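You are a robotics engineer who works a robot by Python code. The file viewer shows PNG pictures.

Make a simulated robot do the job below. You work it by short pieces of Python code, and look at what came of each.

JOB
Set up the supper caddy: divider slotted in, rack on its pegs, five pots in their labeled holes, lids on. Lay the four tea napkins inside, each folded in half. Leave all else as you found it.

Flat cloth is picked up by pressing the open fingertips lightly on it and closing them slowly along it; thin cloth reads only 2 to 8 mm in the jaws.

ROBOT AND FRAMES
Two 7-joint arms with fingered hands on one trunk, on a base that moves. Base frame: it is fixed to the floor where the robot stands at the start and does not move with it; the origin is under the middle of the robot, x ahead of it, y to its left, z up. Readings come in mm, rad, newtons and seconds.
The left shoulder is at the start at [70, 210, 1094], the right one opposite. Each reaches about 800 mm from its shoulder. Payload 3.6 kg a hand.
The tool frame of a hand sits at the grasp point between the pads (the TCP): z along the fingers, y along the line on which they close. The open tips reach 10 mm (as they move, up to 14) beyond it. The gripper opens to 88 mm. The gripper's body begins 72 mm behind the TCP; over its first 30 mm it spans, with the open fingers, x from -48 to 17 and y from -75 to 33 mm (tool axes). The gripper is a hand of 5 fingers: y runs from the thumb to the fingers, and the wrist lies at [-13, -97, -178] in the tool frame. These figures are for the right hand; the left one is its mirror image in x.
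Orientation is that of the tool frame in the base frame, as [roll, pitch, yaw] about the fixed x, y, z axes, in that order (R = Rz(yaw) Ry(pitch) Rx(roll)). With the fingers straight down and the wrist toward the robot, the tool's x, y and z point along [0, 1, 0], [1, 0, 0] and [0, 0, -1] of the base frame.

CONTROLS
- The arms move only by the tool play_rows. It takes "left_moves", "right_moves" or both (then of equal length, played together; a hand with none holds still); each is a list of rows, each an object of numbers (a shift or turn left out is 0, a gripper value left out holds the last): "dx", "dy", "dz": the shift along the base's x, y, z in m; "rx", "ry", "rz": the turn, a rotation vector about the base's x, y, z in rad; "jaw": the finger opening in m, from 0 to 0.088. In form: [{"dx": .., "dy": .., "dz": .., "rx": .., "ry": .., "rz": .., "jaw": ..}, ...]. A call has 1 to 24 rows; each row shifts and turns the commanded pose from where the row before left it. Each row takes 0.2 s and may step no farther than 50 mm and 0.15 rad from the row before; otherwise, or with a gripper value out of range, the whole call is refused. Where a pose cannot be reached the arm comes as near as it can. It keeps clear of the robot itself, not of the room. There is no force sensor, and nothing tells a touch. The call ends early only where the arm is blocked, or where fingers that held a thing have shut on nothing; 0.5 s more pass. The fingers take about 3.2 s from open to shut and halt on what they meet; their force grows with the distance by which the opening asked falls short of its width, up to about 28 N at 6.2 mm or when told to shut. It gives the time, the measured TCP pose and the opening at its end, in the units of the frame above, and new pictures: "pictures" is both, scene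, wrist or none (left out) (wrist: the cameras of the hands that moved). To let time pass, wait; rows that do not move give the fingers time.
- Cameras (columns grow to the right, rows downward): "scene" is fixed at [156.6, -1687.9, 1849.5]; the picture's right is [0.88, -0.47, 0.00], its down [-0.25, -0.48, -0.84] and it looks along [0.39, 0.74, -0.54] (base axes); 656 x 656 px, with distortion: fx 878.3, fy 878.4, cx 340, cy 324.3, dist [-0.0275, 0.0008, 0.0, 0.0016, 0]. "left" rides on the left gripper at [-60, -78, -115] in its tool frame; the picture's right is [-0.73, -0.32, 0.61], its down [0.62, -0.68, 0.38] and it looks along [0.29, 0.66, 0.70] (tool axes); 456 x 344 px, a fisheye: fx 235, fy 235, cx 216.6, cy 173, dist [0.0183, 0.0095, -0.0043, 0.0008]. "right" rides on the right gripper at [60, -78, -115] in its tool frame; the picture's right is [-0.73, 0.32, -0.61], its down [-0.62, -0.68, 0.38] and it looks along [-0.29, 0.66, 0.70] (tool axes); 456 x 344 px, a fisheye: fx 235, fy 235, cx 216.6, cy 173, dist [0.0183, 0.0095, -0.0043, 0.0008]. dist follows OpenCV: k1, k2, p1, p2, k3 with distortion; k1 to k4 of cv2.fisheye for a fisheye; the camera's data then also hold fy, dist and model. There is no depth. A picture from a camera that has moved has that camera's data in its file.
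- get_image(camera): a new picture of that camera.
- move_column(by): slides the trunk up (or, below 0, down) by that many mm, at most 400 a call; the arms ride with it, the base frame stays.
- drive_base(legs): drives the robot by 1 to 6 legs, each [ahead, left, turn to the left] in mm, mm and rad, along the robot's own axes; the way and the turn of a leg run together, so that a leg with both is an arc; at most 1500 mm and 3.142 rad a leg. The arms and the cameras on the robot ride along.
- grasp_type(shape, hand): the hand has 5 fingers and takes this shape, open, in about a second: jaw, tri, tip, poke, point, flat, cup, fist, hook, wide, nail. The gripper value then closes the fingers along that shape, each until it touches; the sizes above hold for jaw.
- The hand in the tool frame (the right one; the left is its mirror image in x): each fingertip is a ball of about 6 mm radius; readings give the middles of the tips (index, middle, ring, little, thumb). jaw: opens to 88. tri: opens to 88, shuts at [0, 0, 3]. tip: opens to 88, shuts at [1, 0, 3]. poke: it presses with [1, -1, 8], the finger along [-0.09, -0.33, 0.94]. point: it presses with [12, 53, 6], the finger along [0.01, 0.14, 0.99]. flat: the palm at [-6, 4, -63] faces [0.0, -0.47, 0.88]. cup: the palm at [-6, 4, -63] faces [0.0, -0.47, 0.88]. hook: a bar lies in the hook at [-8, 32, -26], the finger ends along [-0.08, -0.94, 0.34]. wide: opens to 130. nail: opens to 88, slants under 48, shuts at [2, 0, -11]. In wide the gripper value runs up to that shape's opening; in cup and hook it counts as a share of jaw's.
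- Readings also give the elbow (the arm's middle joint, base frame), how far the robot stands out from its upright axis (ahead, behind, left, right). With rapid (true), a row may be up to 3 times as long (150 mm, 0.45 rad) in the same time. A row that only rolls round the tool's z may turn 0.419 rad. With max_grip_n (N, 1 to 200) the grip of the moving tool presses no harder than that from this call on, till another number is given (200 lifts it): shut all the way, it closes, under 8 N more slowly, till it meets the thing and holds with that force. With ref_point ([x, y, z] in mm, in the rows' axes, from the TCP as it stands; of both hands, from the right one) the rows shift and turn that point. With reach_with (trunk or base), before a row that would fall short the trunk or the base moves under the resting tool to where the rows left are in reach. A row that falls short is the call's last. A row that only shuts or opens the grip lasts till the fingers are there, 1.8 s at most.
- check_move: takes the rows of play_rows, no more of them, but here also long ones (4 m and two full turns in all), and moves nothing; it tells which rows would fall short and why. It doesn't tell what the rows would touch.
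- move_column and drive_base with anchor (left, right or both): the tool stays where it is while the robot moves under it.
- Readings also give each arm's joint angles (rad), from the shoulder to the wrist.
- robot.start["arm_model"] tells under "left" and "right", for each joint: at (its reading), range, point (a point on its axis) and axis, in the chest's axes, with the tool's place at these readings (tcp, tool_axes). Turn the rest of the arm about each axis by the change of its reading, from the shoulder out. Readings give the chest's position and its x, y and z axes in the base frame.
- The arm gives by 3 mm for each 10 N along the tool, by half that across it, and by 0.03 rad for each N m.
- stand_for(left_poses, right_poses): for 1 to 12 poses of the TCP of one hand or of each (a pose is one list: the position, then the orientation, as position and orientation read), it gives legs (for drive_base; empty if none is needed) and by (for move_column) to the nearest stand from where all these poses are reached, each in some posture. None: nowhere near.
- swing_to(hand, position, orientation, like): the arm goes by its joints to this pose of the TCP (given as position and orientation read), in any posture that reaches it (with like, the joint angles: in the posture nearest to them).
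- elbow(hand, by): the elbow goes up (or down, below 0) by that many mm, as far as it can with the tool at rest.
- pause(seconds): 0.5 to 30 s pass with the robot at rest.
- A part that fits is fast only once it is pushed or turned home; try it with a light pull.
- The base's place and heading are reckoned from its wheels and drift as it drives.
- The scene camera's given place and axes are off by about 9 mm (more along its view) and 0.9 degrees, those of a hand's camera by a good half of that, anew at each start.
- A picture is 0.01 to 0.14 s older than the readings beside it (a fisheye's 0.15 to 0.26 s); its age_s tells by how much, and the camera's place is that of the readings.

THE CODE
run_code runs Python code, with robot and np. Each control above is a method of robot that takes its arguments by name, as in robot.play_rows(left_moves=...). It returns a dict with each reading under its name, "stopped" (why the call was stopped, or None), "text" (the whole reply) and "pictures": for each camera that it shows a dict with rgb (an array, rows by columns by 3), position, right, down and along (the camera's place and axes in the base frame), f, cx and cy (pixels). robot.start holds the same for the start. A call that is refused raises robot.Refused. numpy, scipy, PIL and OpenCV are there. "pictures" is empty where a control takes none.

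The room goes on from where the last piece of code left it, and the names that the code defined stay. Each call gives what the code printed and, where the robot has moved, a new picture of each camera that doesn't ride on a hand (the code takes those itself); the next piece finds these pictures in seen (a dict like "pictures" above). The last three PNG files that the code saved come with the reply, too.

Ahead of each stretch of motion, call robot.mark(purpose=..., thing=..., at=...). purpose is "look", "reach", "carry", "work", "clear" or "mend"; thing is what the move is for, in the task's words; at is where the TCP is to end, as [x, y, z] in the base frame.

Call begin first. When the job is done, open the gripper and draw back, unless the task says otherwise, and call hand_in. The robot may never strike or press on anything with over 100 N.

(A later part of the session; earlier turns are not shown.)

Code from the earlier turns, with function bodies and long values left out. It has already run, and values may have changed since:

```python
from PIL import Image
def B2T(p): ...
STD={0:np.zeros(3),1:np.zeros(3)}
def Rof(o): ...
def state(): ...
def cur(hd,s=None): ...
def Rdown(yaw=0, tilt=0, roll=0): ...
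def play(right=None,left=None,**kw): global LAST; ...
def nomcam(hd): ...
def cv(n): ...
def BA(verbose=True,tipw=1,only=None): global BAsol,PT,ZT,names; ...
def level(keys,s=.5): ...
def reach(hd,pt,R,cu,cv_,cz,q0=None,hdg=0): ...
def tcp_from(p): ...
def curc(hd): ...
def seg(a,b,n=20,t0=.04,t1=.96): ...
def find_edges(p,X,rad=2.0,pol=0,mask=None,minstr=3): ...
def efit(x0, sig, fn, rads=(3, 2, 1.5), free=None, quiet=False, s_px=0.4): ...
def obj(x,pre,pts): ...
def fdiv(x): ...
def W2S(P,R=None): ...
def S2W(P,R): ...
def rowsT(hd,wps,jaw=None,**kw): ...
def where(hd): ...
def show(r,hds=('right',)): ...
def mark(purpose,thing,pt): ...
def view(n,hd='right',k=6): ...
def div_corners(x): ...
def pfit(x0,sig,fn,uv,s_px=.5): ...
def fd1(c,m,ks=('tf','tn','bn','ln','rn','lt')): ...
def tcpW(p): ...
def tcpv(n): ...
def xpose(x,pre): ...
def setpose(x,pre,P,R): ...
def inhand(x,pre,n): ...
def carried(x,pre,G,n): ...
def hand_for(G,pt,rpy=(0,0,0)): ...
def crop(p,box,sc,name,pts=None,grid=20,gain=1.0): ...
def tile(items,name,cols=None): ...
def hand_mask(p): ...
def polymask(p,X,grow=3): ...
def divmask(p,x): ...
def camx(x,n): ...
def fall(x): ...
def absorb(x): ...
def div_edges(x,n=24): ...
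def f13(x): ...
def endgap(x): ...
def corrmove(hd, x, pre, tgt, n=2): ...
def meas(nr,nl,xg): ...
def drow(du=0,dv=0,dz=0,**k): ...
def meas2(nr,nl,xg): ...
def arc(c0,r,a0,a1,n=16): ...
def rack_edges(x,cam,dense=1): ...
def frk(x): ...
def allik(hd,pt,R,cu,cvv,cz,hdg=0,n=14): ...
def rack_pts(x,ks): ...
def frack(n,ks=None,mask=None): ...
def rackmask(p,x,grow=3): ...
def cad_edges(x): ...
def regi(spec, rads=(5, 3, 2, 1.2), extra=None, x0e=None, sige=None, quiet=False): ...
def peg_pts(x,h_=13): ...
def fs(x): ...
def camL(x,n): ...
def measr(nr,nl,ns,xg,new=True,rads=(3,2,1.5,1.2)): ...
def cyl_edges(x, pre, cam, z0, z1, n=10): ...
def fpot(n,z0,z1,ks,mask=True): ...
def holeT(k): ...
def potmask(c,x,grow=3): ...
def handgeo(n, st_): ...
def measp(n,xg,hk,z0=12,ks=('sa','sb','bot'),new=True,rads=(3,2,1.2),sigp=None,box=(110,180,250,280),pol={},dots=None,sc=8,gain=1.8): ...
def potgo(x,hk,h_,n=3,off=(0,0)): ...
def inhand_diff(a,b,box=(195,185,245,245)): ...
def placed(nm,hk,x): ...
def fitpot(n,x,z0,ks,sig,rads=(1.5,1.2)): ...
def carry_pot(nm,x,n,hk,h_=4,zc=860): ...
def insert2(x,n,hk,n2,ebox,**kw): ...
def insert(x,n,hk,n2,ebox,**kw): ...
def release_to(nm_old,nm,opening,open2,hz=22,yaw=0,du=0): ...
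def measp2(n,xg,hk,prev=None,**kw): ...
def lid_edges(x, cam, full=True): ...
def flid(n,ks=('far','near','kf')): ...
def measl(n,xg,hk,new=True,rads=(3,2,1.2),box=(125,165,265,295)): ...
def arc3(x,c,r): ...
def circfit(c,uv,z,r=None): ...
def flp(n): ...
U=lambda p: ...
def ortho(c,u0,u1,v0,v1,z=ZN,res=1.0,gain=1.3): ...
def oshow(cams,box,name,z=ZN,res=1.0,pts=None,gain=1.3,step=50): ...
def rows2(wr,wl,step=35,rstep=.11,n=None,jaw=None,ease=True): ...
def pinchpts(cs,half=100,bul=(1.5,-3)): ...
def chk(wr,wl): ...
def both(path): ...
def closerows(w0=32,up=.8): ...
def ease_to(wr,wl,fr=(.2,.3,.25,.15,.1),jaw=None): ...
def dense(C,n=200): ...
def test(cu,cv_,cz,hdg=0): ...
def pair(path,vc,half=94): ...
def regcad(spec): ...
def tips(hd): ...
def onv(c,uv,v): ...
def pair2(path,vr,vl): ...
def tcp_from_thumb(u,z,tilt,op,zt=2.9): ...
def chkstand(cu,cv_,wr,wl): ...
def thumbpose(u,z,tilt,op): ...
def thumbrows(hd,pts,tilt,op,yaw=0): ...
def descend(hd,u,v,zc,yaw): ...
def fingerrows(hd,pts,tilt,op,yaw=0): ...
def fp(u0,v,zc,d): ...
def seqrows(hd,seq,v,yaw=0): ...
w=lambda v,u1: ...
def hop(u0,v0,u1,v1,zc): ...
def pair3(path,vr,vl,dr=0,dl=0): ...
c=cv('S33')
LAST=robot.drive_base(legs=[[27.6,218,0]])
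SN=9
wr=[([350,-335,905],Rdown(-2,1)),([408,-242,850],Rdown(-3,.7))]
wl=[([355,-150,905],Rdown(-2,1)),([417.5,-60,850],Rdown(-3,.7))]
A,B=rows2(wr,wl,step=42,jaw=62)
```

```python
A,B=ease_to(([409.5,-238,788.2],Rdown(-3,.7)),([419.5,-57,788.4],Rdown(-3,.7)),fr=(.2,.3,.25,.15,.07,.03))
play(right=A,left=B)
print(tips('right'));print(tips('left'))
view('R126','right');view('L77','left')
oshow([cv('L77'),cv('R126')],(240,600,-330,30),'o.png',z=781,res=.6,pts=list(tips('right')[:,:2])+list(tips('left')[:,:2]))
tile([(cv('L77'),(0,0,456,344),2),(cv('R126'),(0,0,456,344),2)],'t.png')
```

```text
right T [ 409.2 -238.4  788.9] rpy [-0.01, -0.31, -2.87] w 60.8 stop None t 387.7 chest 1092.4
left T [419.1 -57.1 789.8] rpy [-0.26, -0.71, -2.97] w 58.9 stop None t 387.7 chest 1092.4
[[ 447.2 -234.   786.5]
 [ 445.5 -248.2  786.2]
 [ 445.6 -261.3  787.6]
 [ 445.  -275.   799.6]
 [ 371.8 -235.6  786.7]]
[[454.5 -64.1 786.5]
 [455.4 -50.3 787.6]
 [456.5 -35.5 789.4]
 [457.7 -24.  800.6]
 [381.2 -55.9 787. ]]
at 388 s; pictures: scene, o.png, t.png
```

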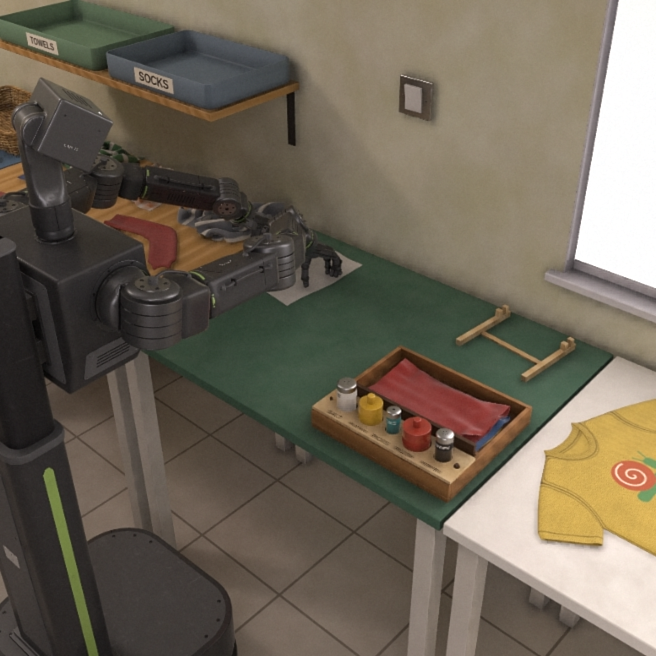

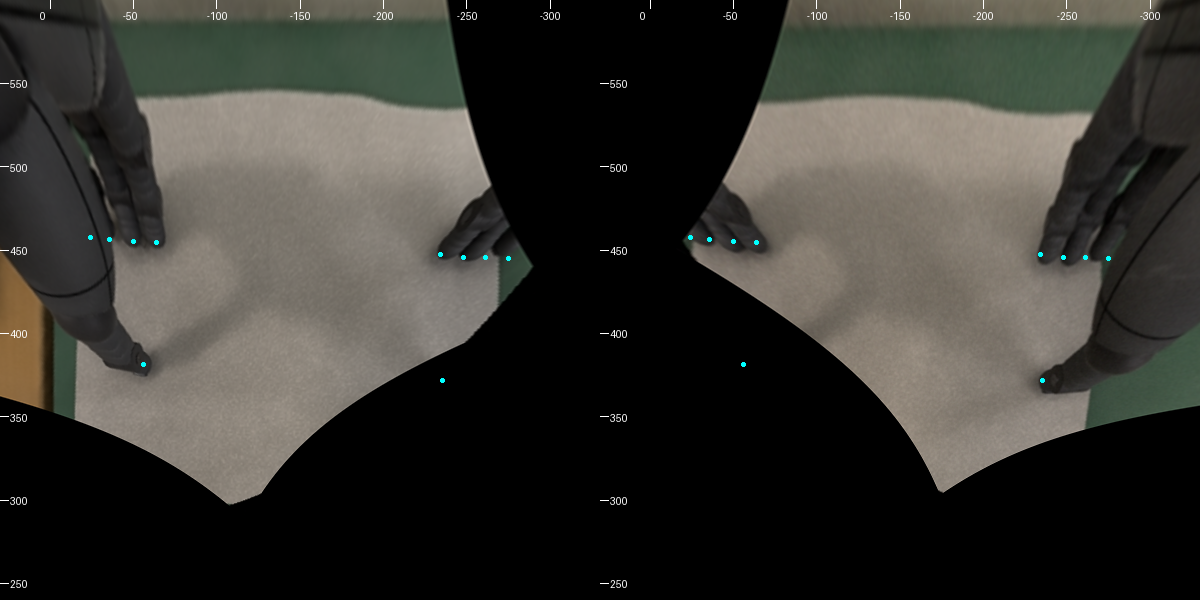

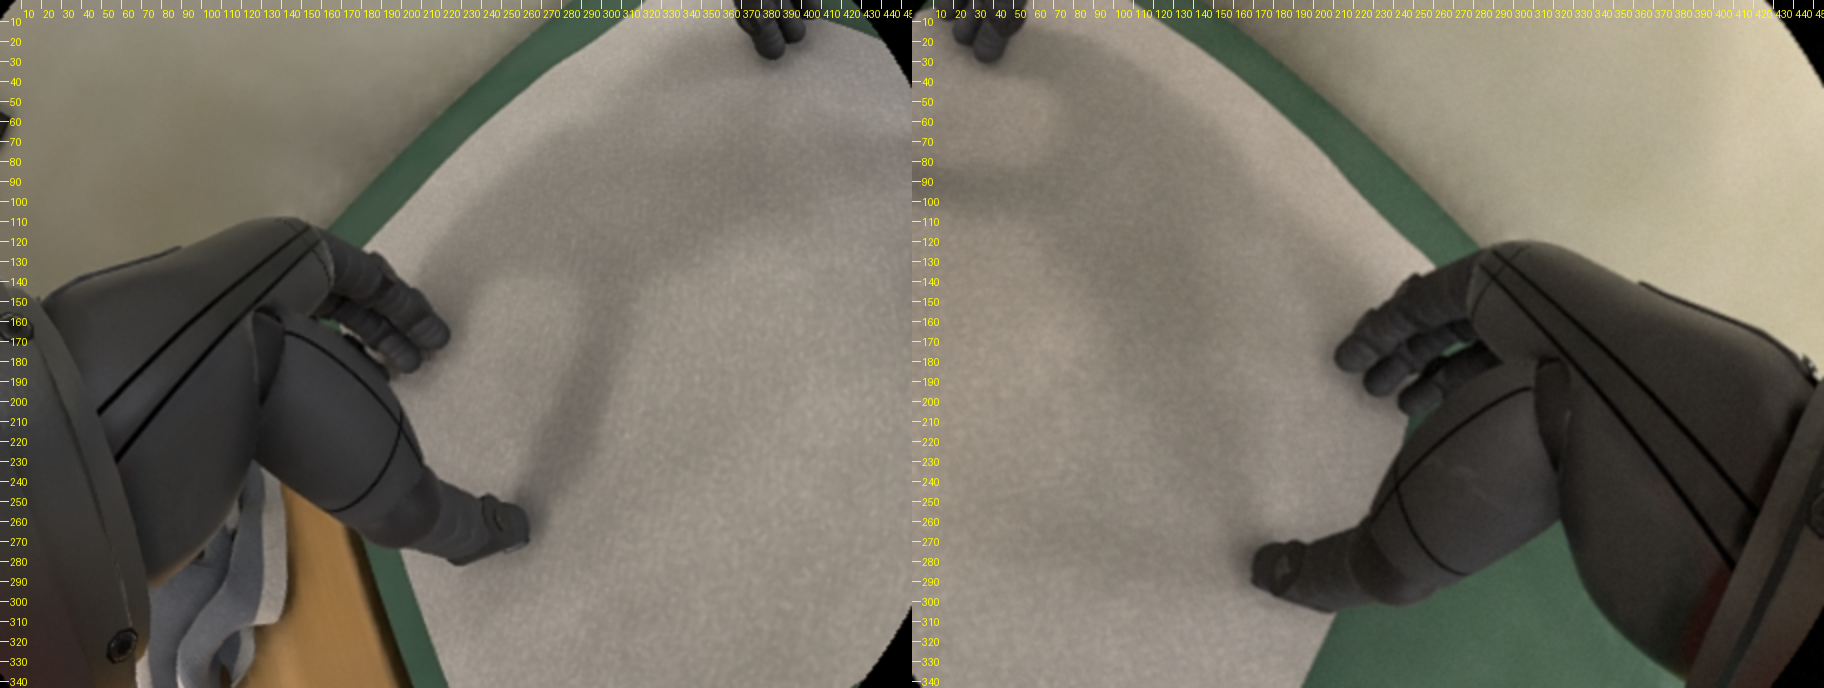

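```python
mark('work','white tea napkin',[417,-238,789])
c3,s3=np.cos(np.radians(-3)),np.sin(np.radians(-3))
def closerows(dz0): 
    r=[drow(8/6*c3,8/6*s3,0) for i in range(6)]+[{'dx':0.}]*4
    r[0]=drow(8/6*c3,8/6*s3,dz0,jaw=0.); return r
play(right=closerows(-.4),left=closerows(0))
print(tips('right'));print(tips('left'))
view('R127','right');view('L78','left')
oshow([cv('L78'),cv('R127')],(240,600,-330,30),'o.png',z=781,res=.6,pts=list(tips('right')[:,:2])+list(tips('left')[:,:2]))
tile([(cv('L78'),(0,0,456,344),2),(cv('R127'),(0,0,456,344),2)],'t.png')
```

```text
right T [ 416.3 -238.8  789.1] rpy [0.01, -0.21, -2.89] w 1.6 stop None t 390.4 chest 1092.0
left T [426.3 -58.7 789.9] rpy [-0.22, -0.53, -3.05] w 11.5 stop None t 390.4 chest 1092.0
[[ 415.6 -233.1  786. ]
 [ 423.3 -246.9  785.1]
 [ 414.1 -260.6  789.2]
 [ 417.7 -273.8  799.5]
 [ 403.8 -237.   785.8]]
[[422.4 -63.8 788.8]
 [444.3 -50.  788.3]
 [427.5 -35.2 790. ]
 [428.7 -23.  800.7]
 [406.5 -58.4 786.4]]
at 391 s; pictures: scene, o.png, t.png
```

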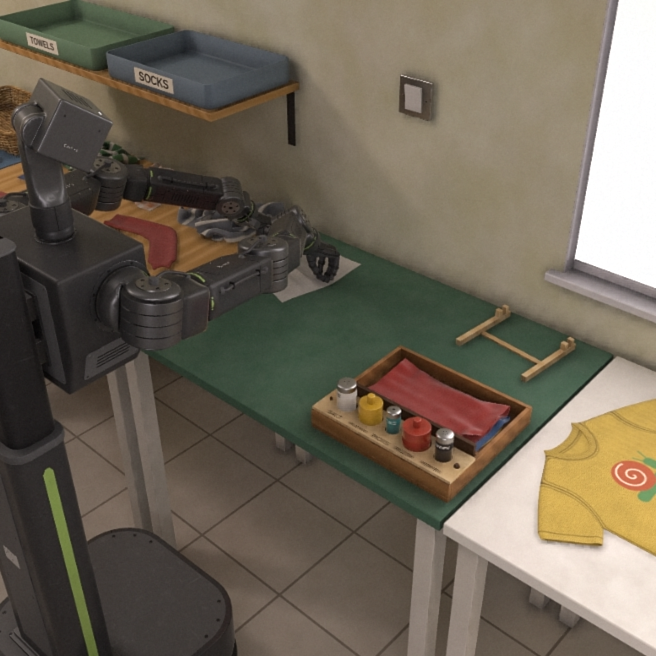

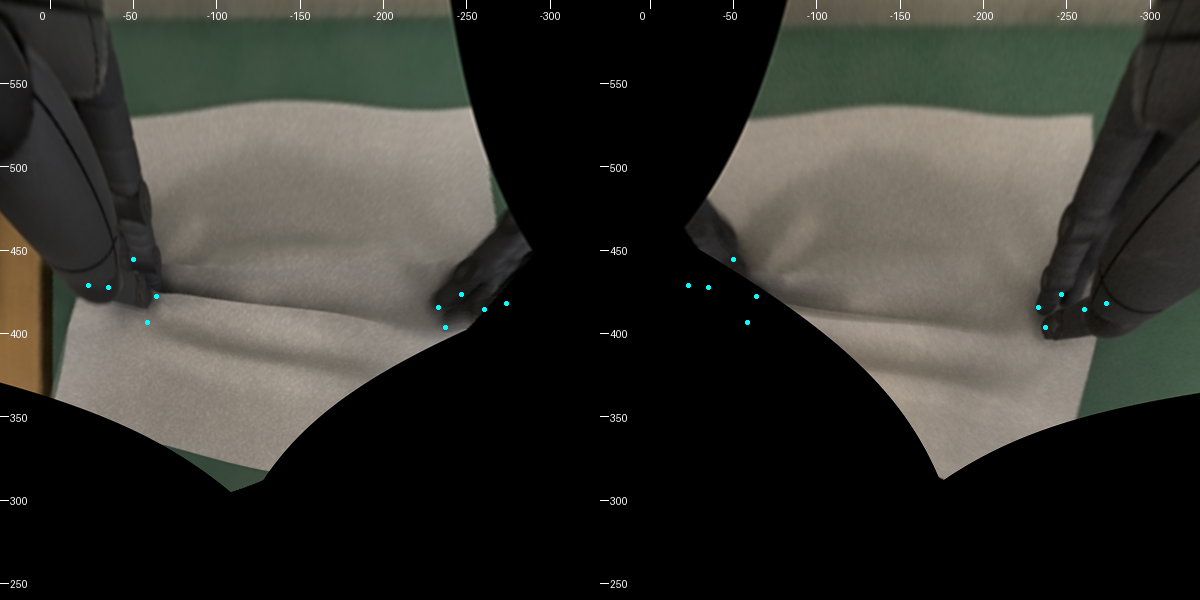

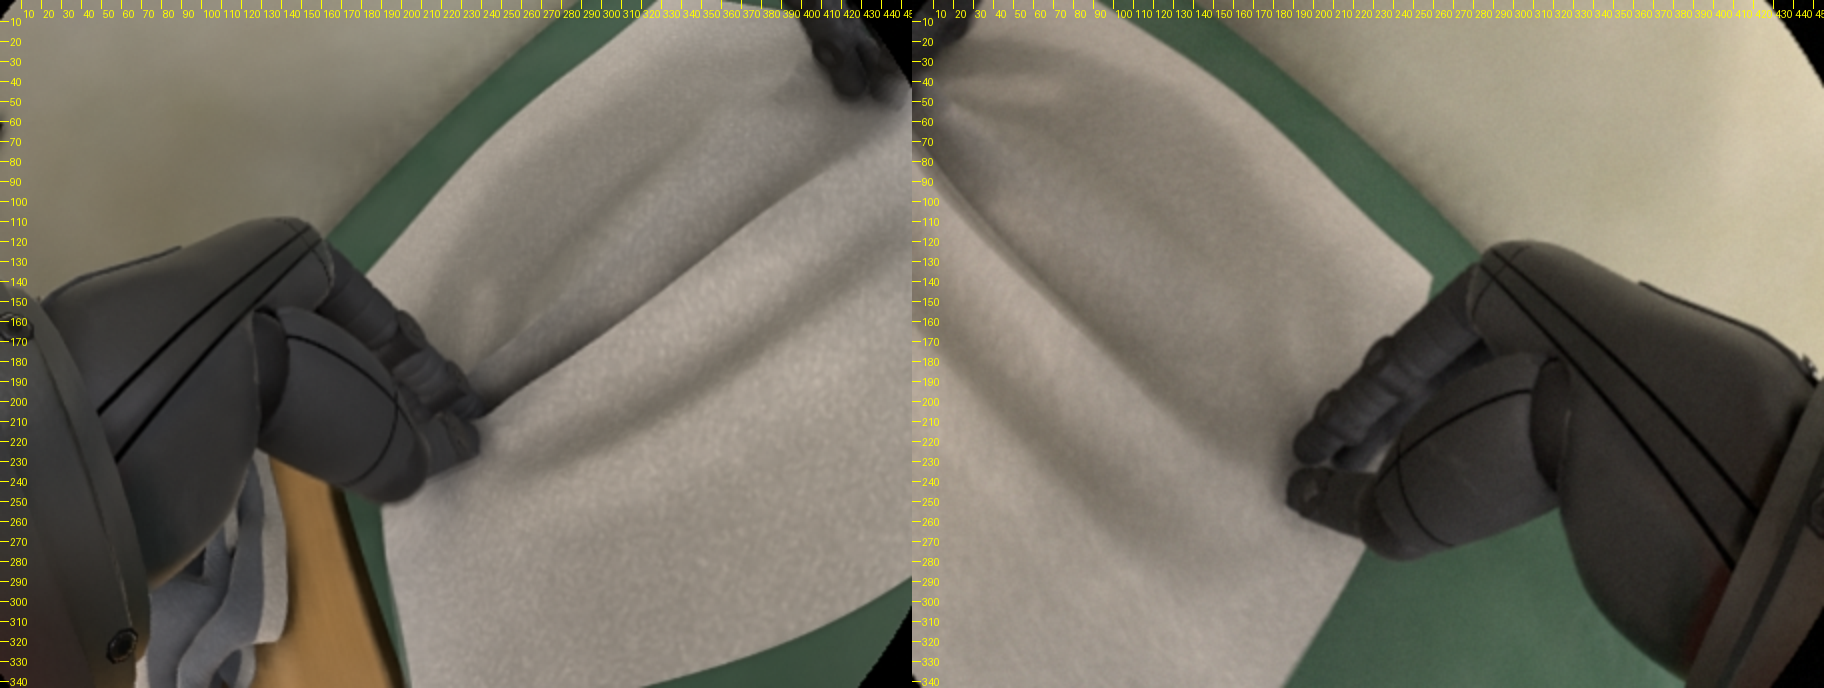

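```python
view('S35','scene');view('R128','right');view('L79','left')
oshow([cv('S34'),cv('S35')],(240,600,-330,30),'o.png',z=781,res=.6,pts=list(tips('right')[:,:2])+list(tips('left')[:,:2]))
tile([(cv('L79'),(170,150,290,260),6),(cv('R128'),(140,180,260,290),6),(cv('L79'),(350,0,456,100),6),(cv('R128'),(0,0,120,110),6)],'t.png',cols=2)
p=robot.get_image(camera='right'); print(p['text'][:900])
```

```text
taken
at 396 s; pictures: o.png, t.png
```

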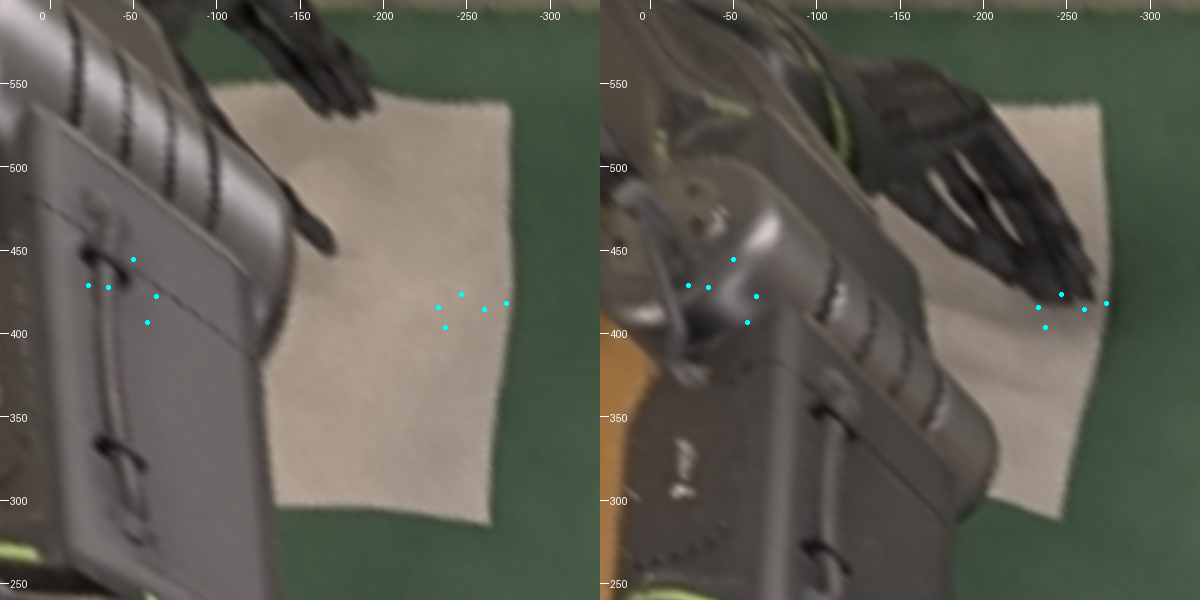

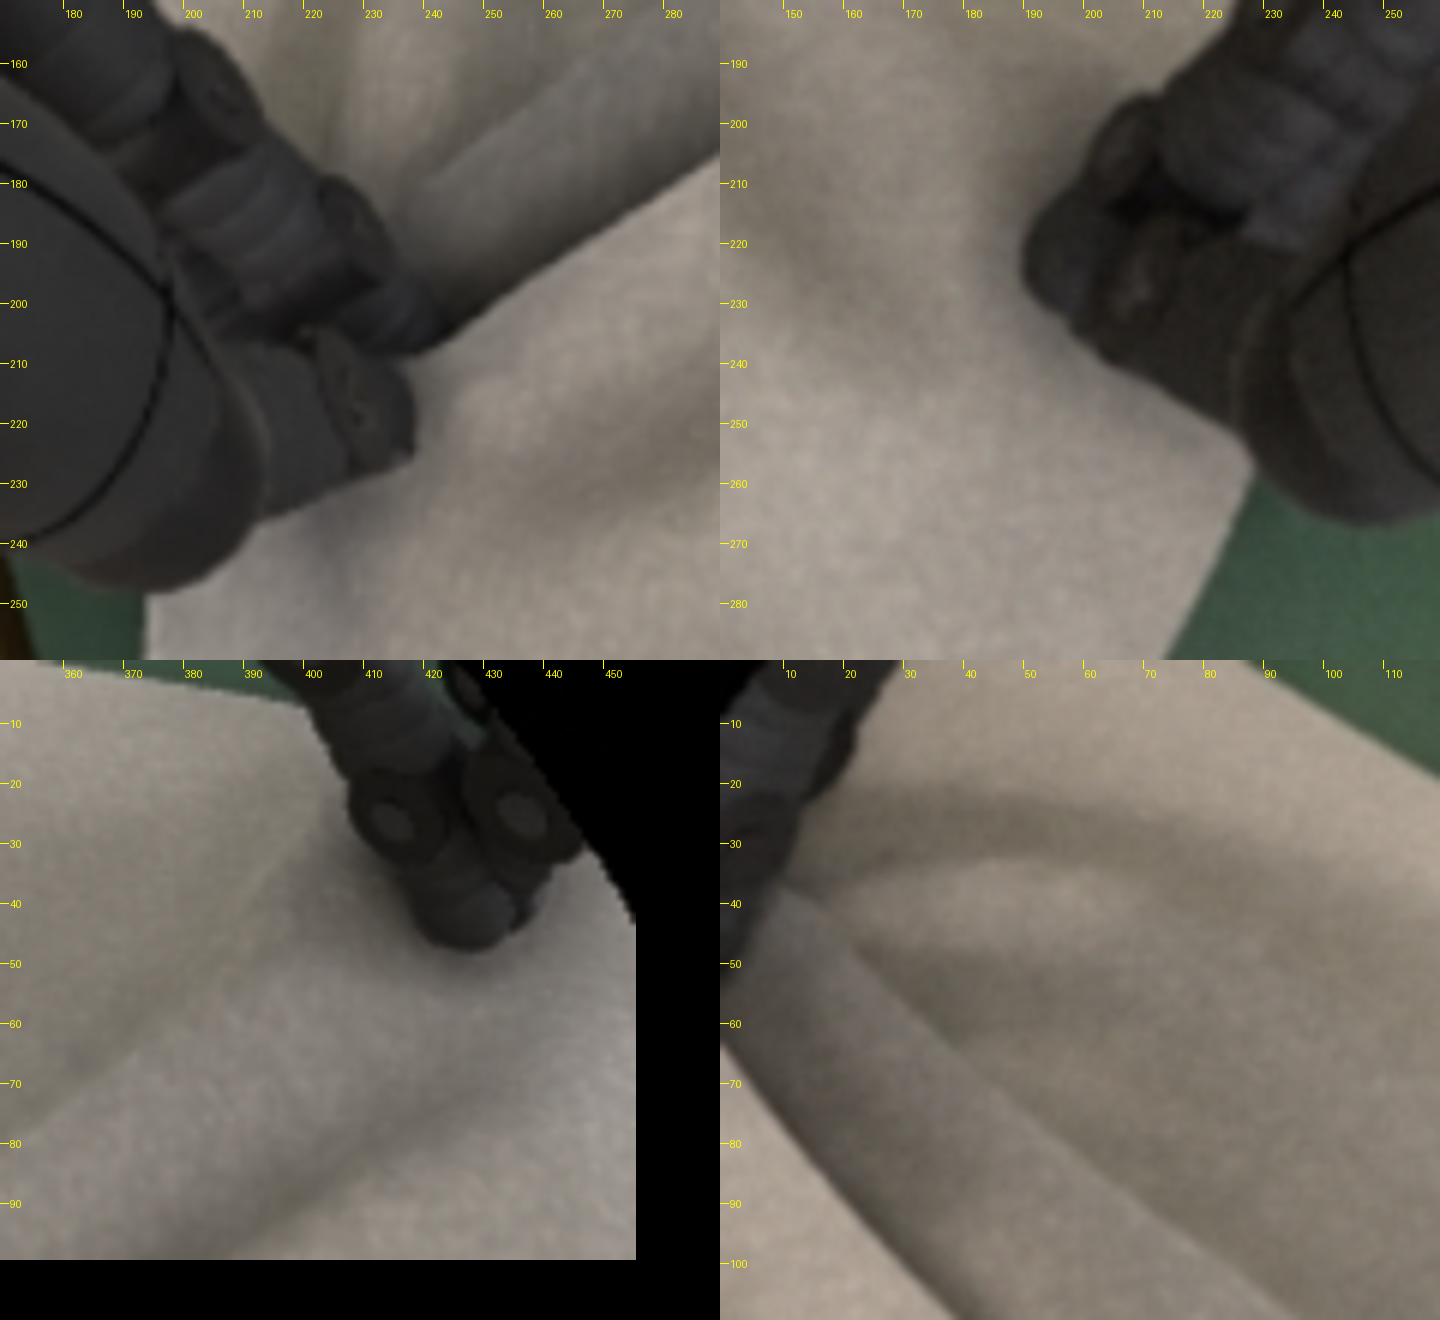

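```python
LAST=robot.pause(seconds=.5)
show(LAST,('right','left'));print(tips('right'));print(tips('left'))
view('R129','right');view('L80','left')
oshow([cv('L80'),cv('R129')],(280,570,-300,10),'o.png',z=781,res=.4,pts=list(tips('right')[:,:2])+list(tips('left')[:,:2]),gain=1.5)
tile([(cv('L80'),(0,0,456,344),2),(cv('R129'),(0,0,456,344),2)],'t.png')
```

```text
right T [ 417.1 -239.2  789. ] rpy [-0.04, -0.31, -2.89] w 0.0 stop None t 398.1 chest 1092.0
left T [426.9 -58.4 789.6] rpy [-0.23, -0.7, -3.0] w 1.3 stop None t 398.1 chest 1092.0
[[ 416.  -233.   786.3]
 [ 417.4 -245.1  785. ]
 [ 415.  -261.   789.2]
 [ 416.6 -273.1  798.5]
 [ 416.9 -239.4  788.5]]
[[426.1 -64.9 786.5]
 [435.8 -50.3 788.5]
 [427.6 -35.8 788.6]
 [429.5 -23.6 798.3]
 [421.1 -56.4 788.3]]
at 399 s; pictures: scene, o.png, t.png
```

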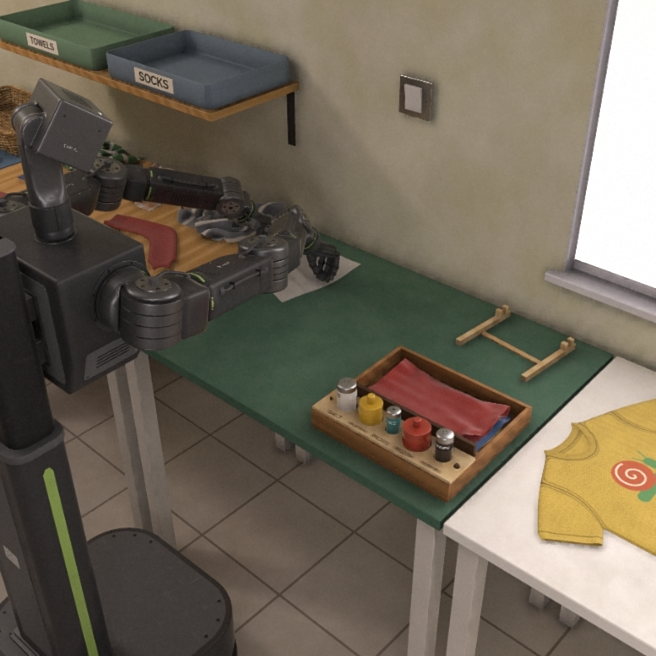

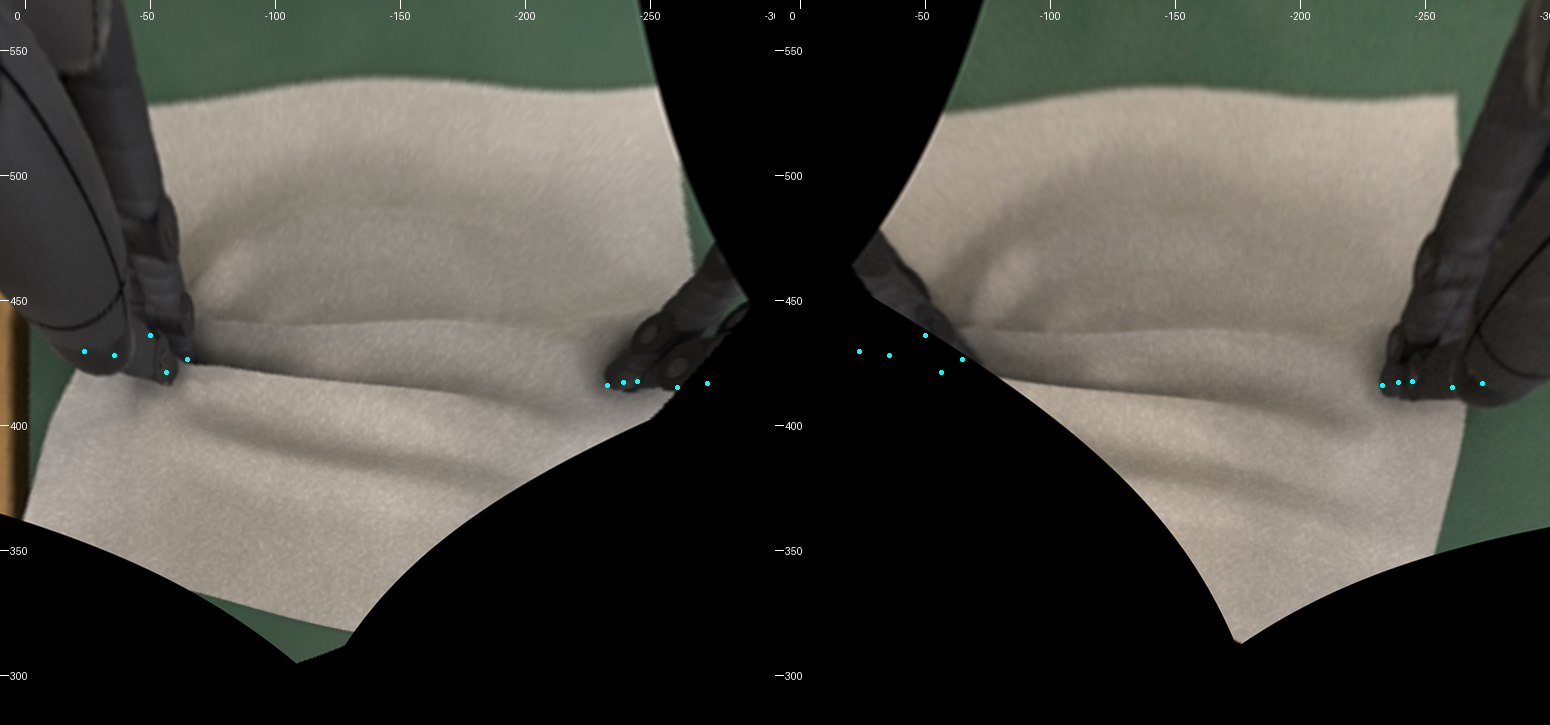

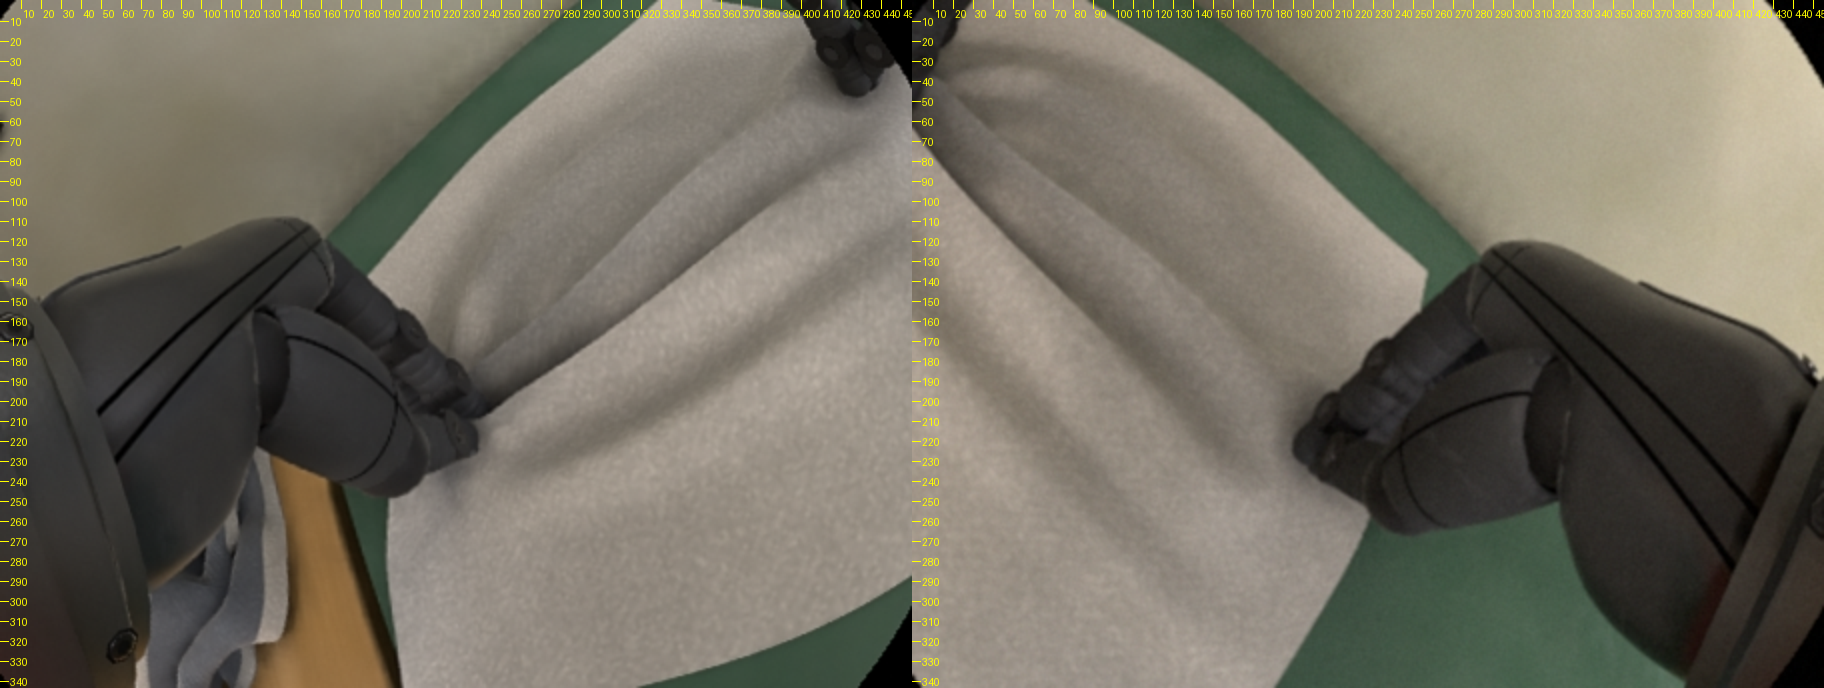

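```python
mark('mend','white tea napkin',[417,-239,812])
Rr=[drow(0,0,8),drow(0,0,9,jaw=.062),drow(0,0,6),drow(0,0,2)]+[{'dx':0.}]*5
Ll=[drow(0,0,0),drow(0,0,5),drow(0,0,8),drow(0,0,8),drow(0,0,6),drow(0,0,3)]+[{'dx':0.}]*3
play(right=Rr,left=Ll)
print(tips('right'));print(tips('left'))
view('R130','right');view('L81','left')
oshow([cv('L81'),cv('R130')],(280,570,-300,10),'o.png',z=781,res=.4,pts=list(tips('right')[:,:2])+list(tips('left')[:,:2]),gain=1.5)
tile([(cv('L81'),(0,0,456,344),2),(cv('R130'),(0,0,456,344),2)],'t.png')
```

```text
t: 401.9
left_position: [870.5, 96.4, 818.1]
left_orientation: [3.129, 0.005, 1.904]
left_grip_width: 0.0
left_shape: jaw
left_fingertips: [[-4.2, -7.1, 0.0], [9.5, 11.5, 3.6], [24.0, -1.7, 1.0], [35.5, 0.1, -9.4], [3.9, 6.0, -2.9]]
left_joint angles: [1.545, 0.461, -1.89, 1.0, 1.311, -0.716, 0.702]
left_elbow: [487.0, 81.0, 1076.0]
right_position: [930.5, -72.5, 812.9]
right_orientation: [3.138, 0.0, 1.908]
right_grip_width: 61.4
right_shape: jaw
right_fingertips: [[4.3, 36.3, 2.5], [-8.8, 36.7, 3.5], [-22.9, 36.9, 0.0], [-36.4, 38.3, -11.0], [-0.2, -38.1, 3.6]]
right_joint angles: [1.424, -0
right T [ 417.4 -238.9  813.1] rpy [-0.0, -0.3, -2.88] w 61.4 stop stopped in row 9 (left hand): the held thing left the tool; the commanded pose is now the measured one t 401.9 chest 1092.3
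left T [427.  -58.3 818.5] rpy [-0.25, -0.68, -2.98] w 0.0 stop stopped in row 9 (left hand): the held thing left the tool; the commanded pose is now the measured one t 401.9 chest 1092.3
[[ 454.5 -235.2  810.5]
 [ 454.2 -248.4  809.5]
 [ 453.7 -262.4  813. ]
 [ 454.4 -276.   824. ]
 [ 379.9 -236.1  809.2]]
[[418.7 -62.5 818. ]
 [438.1 -49.8 814.6]
 [425.6 -34.7 817. ]
 [427.9 -23.2 827.3]
 [432.2 -55.1 821.1]]
at 402 s; pictures: scene, o.png, t.png
```

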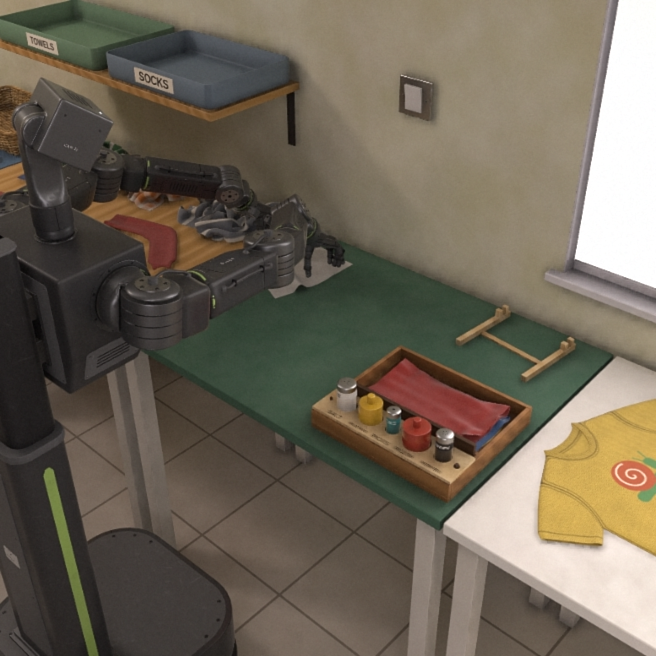

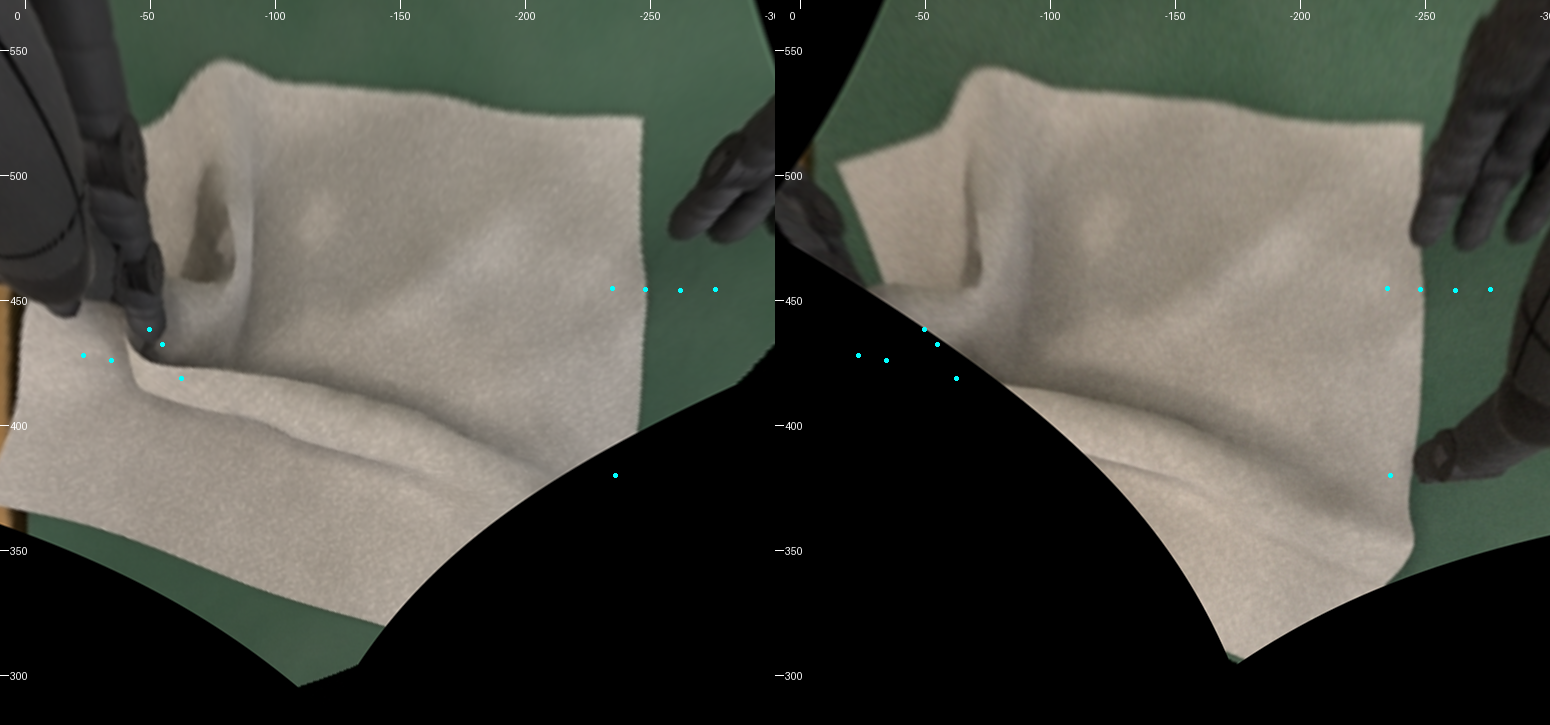

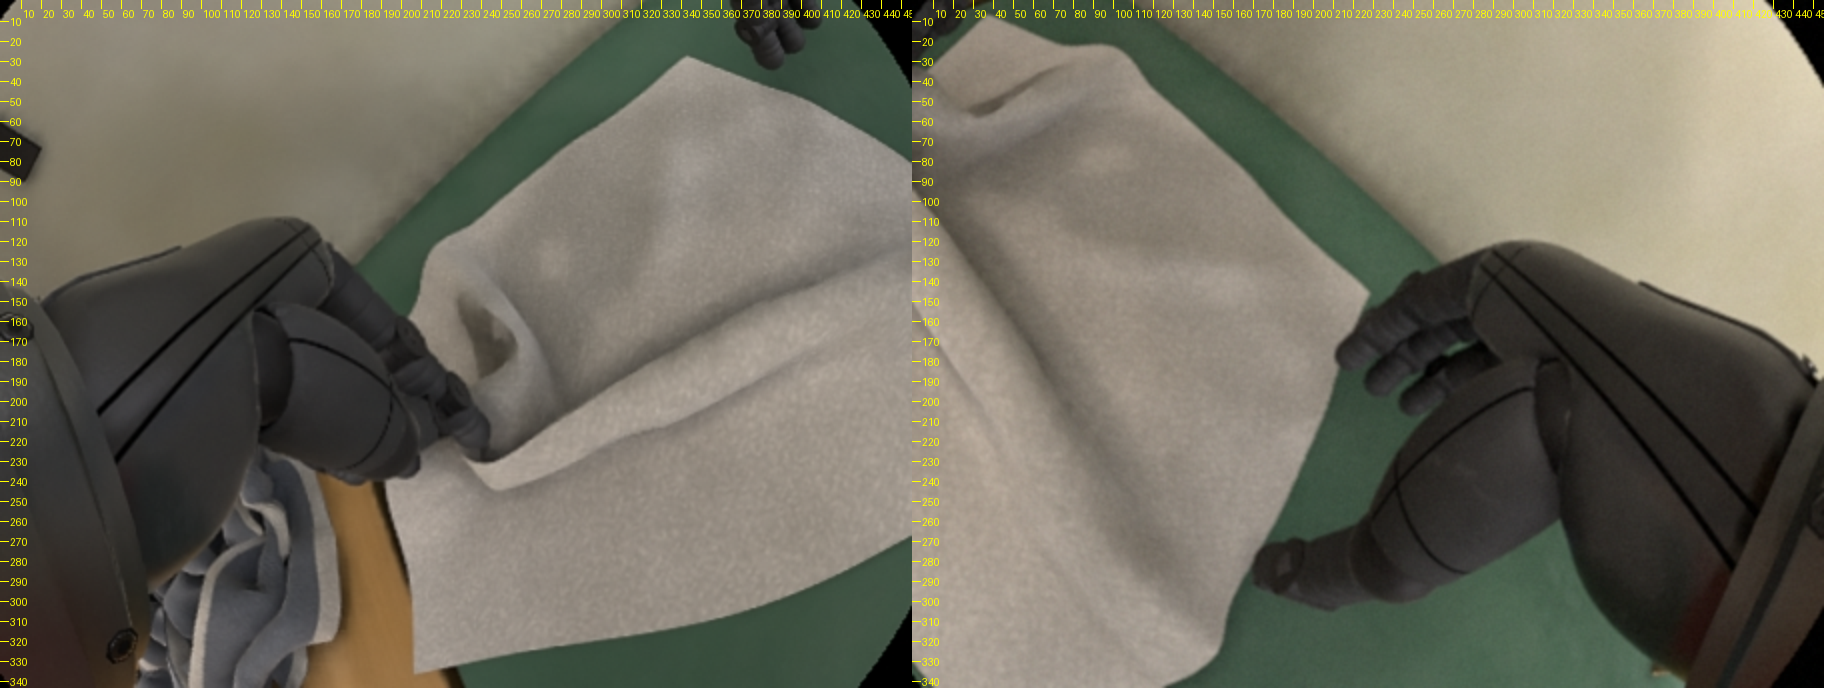

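```python
view('S36','scene');view('L82','left',10);view('R131','right',10)
tile([(cv('L82'),(160,110,320,270),5,None,1.6),(cv('R131'),(0,0,160,160),5,None,1.6)],'t.png',cols=2)
oshow([cv('S36')],(240,600,-330,30),'o.png',z=781,res=.5,gain=1.5)
```

```text
at 402 s; pictures: t.png, o.png
```

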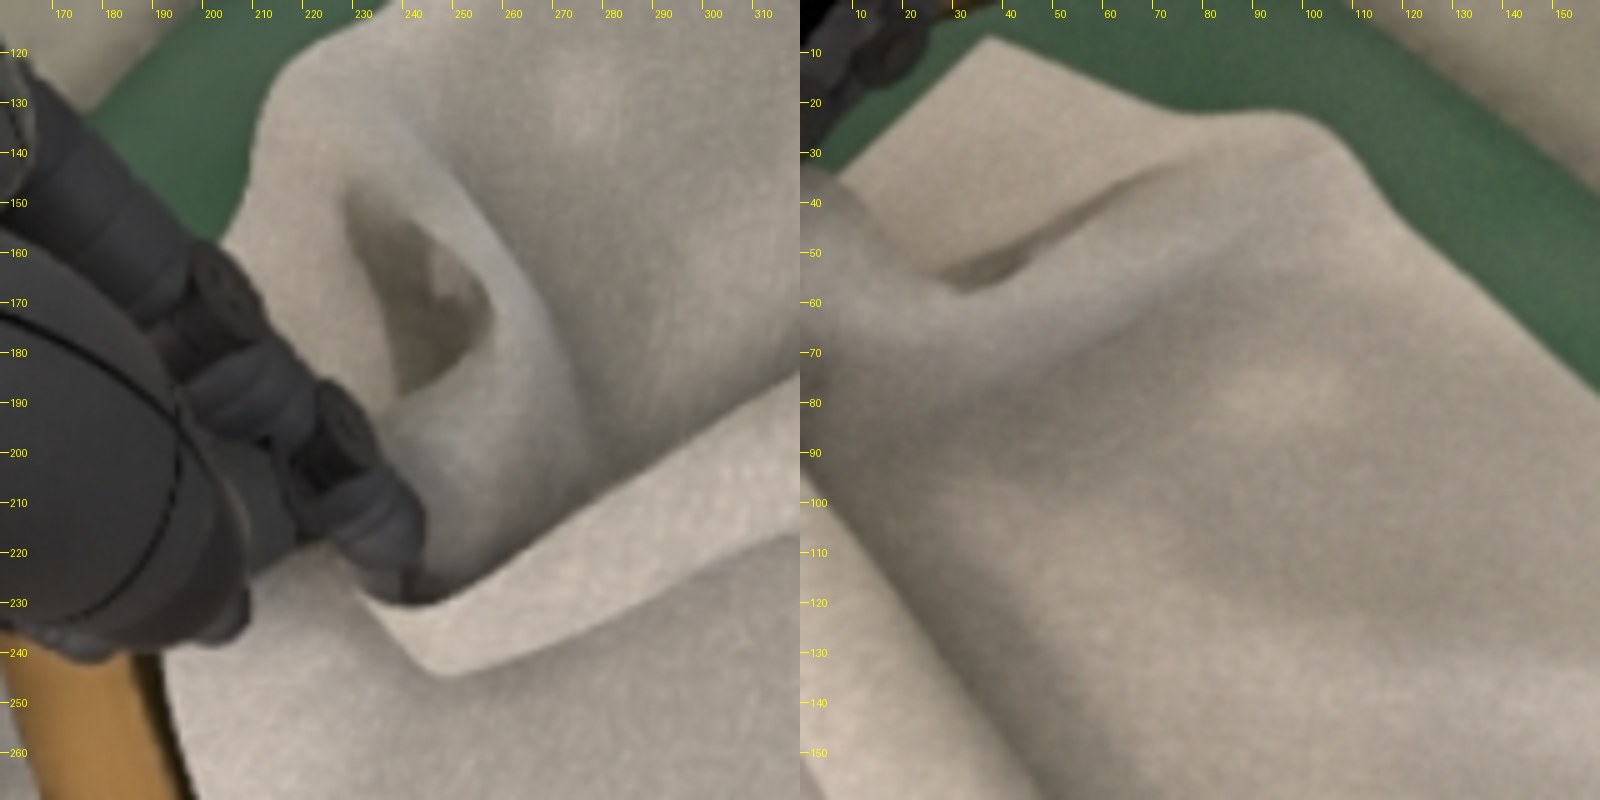

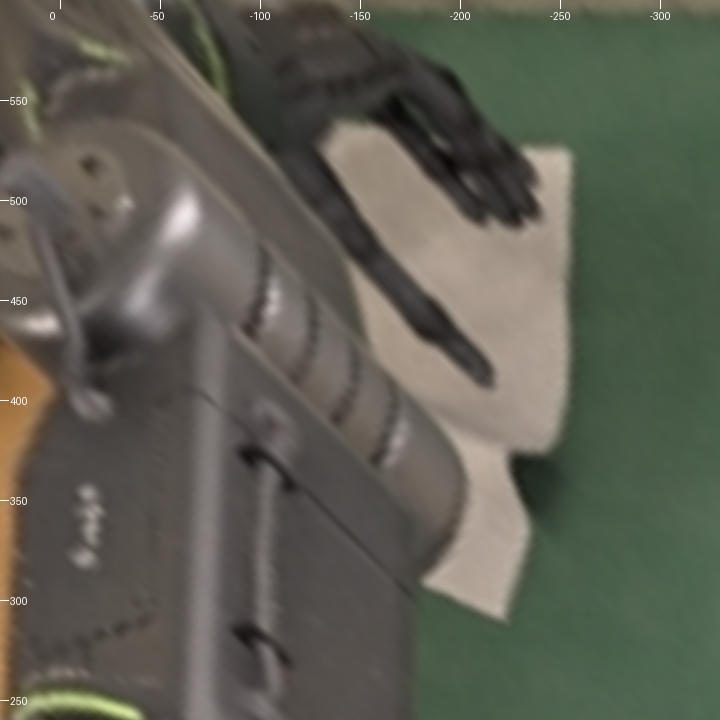

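```python
mark('mend','white tea napkin',[415,-55,830])
L0=[drow(0,0,-2,jaw=.088),drow(0,0,-2),drow(0,0,-2),drow(0,0,0),drow(0,0,0),drow(0,0,0),drow(0,0,0),drow(0,0,2),drow(0,0,4)]
Lr=thumbrows('left',[(375,-56,822),(373,-55,824),(371,-54,822),(370,-53,818)],[5,10,14,16],88,-3)
Rr=thumbrows('right',[(366,-234,814),(355,-226,820),(343,-218,822),(332,-211,821),(325,-207,818)],[3,7,11,14,16],88,-3)
Rr[0]['jaw']=.088
play(right=[{'dx':0.}]*7+Rr+[{'dx':0.}],left=L0+Lr)
print(tips('right'));print(tips('left'))
view('R132','right');view('L83','left');view('S37','scene')
oshow([cv('L83'),cv('R132'),cv('S37')],(240,600,-330,30),'o.png',z=781,res=.65,pts=list(tips('right')[4:,:2])+list(tips('left')[4:,:2]),gain=1.5)
tile([(cv('L83'),(0,0,456,344),2),(cv('R132'),(0,0,456,344),2)],'t.png')
```

```text
right T [ 372.9 -209.7  832.8] rpy [0.08, -15.86, -3.01] w 81.6 stop None t 405.9 chest 1093.2
left T [418.1 -55.3 833.1] rpy [0.11, -16.05, -2.78] w 81.3 stop None t 405.9 chest 1093.2
[[ 421.9 -206.3  844.9]
 [ 420.5 -219.9  843. ]
 [ 420.9 -235.2  845.5]
 [ 411.6 -245.6  860. ]
 [ 325.2 -205.1  818.1]]
[[461.1 -63.1 842.7]
 [466.4 -48.9 844.2]
 [465.9 -35.3 846.9]
 [458.1 -22.9 859.4]
 [368.6 -52.7 817.7]]
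at 407 s; pictures: scene, o.png, t.png
```

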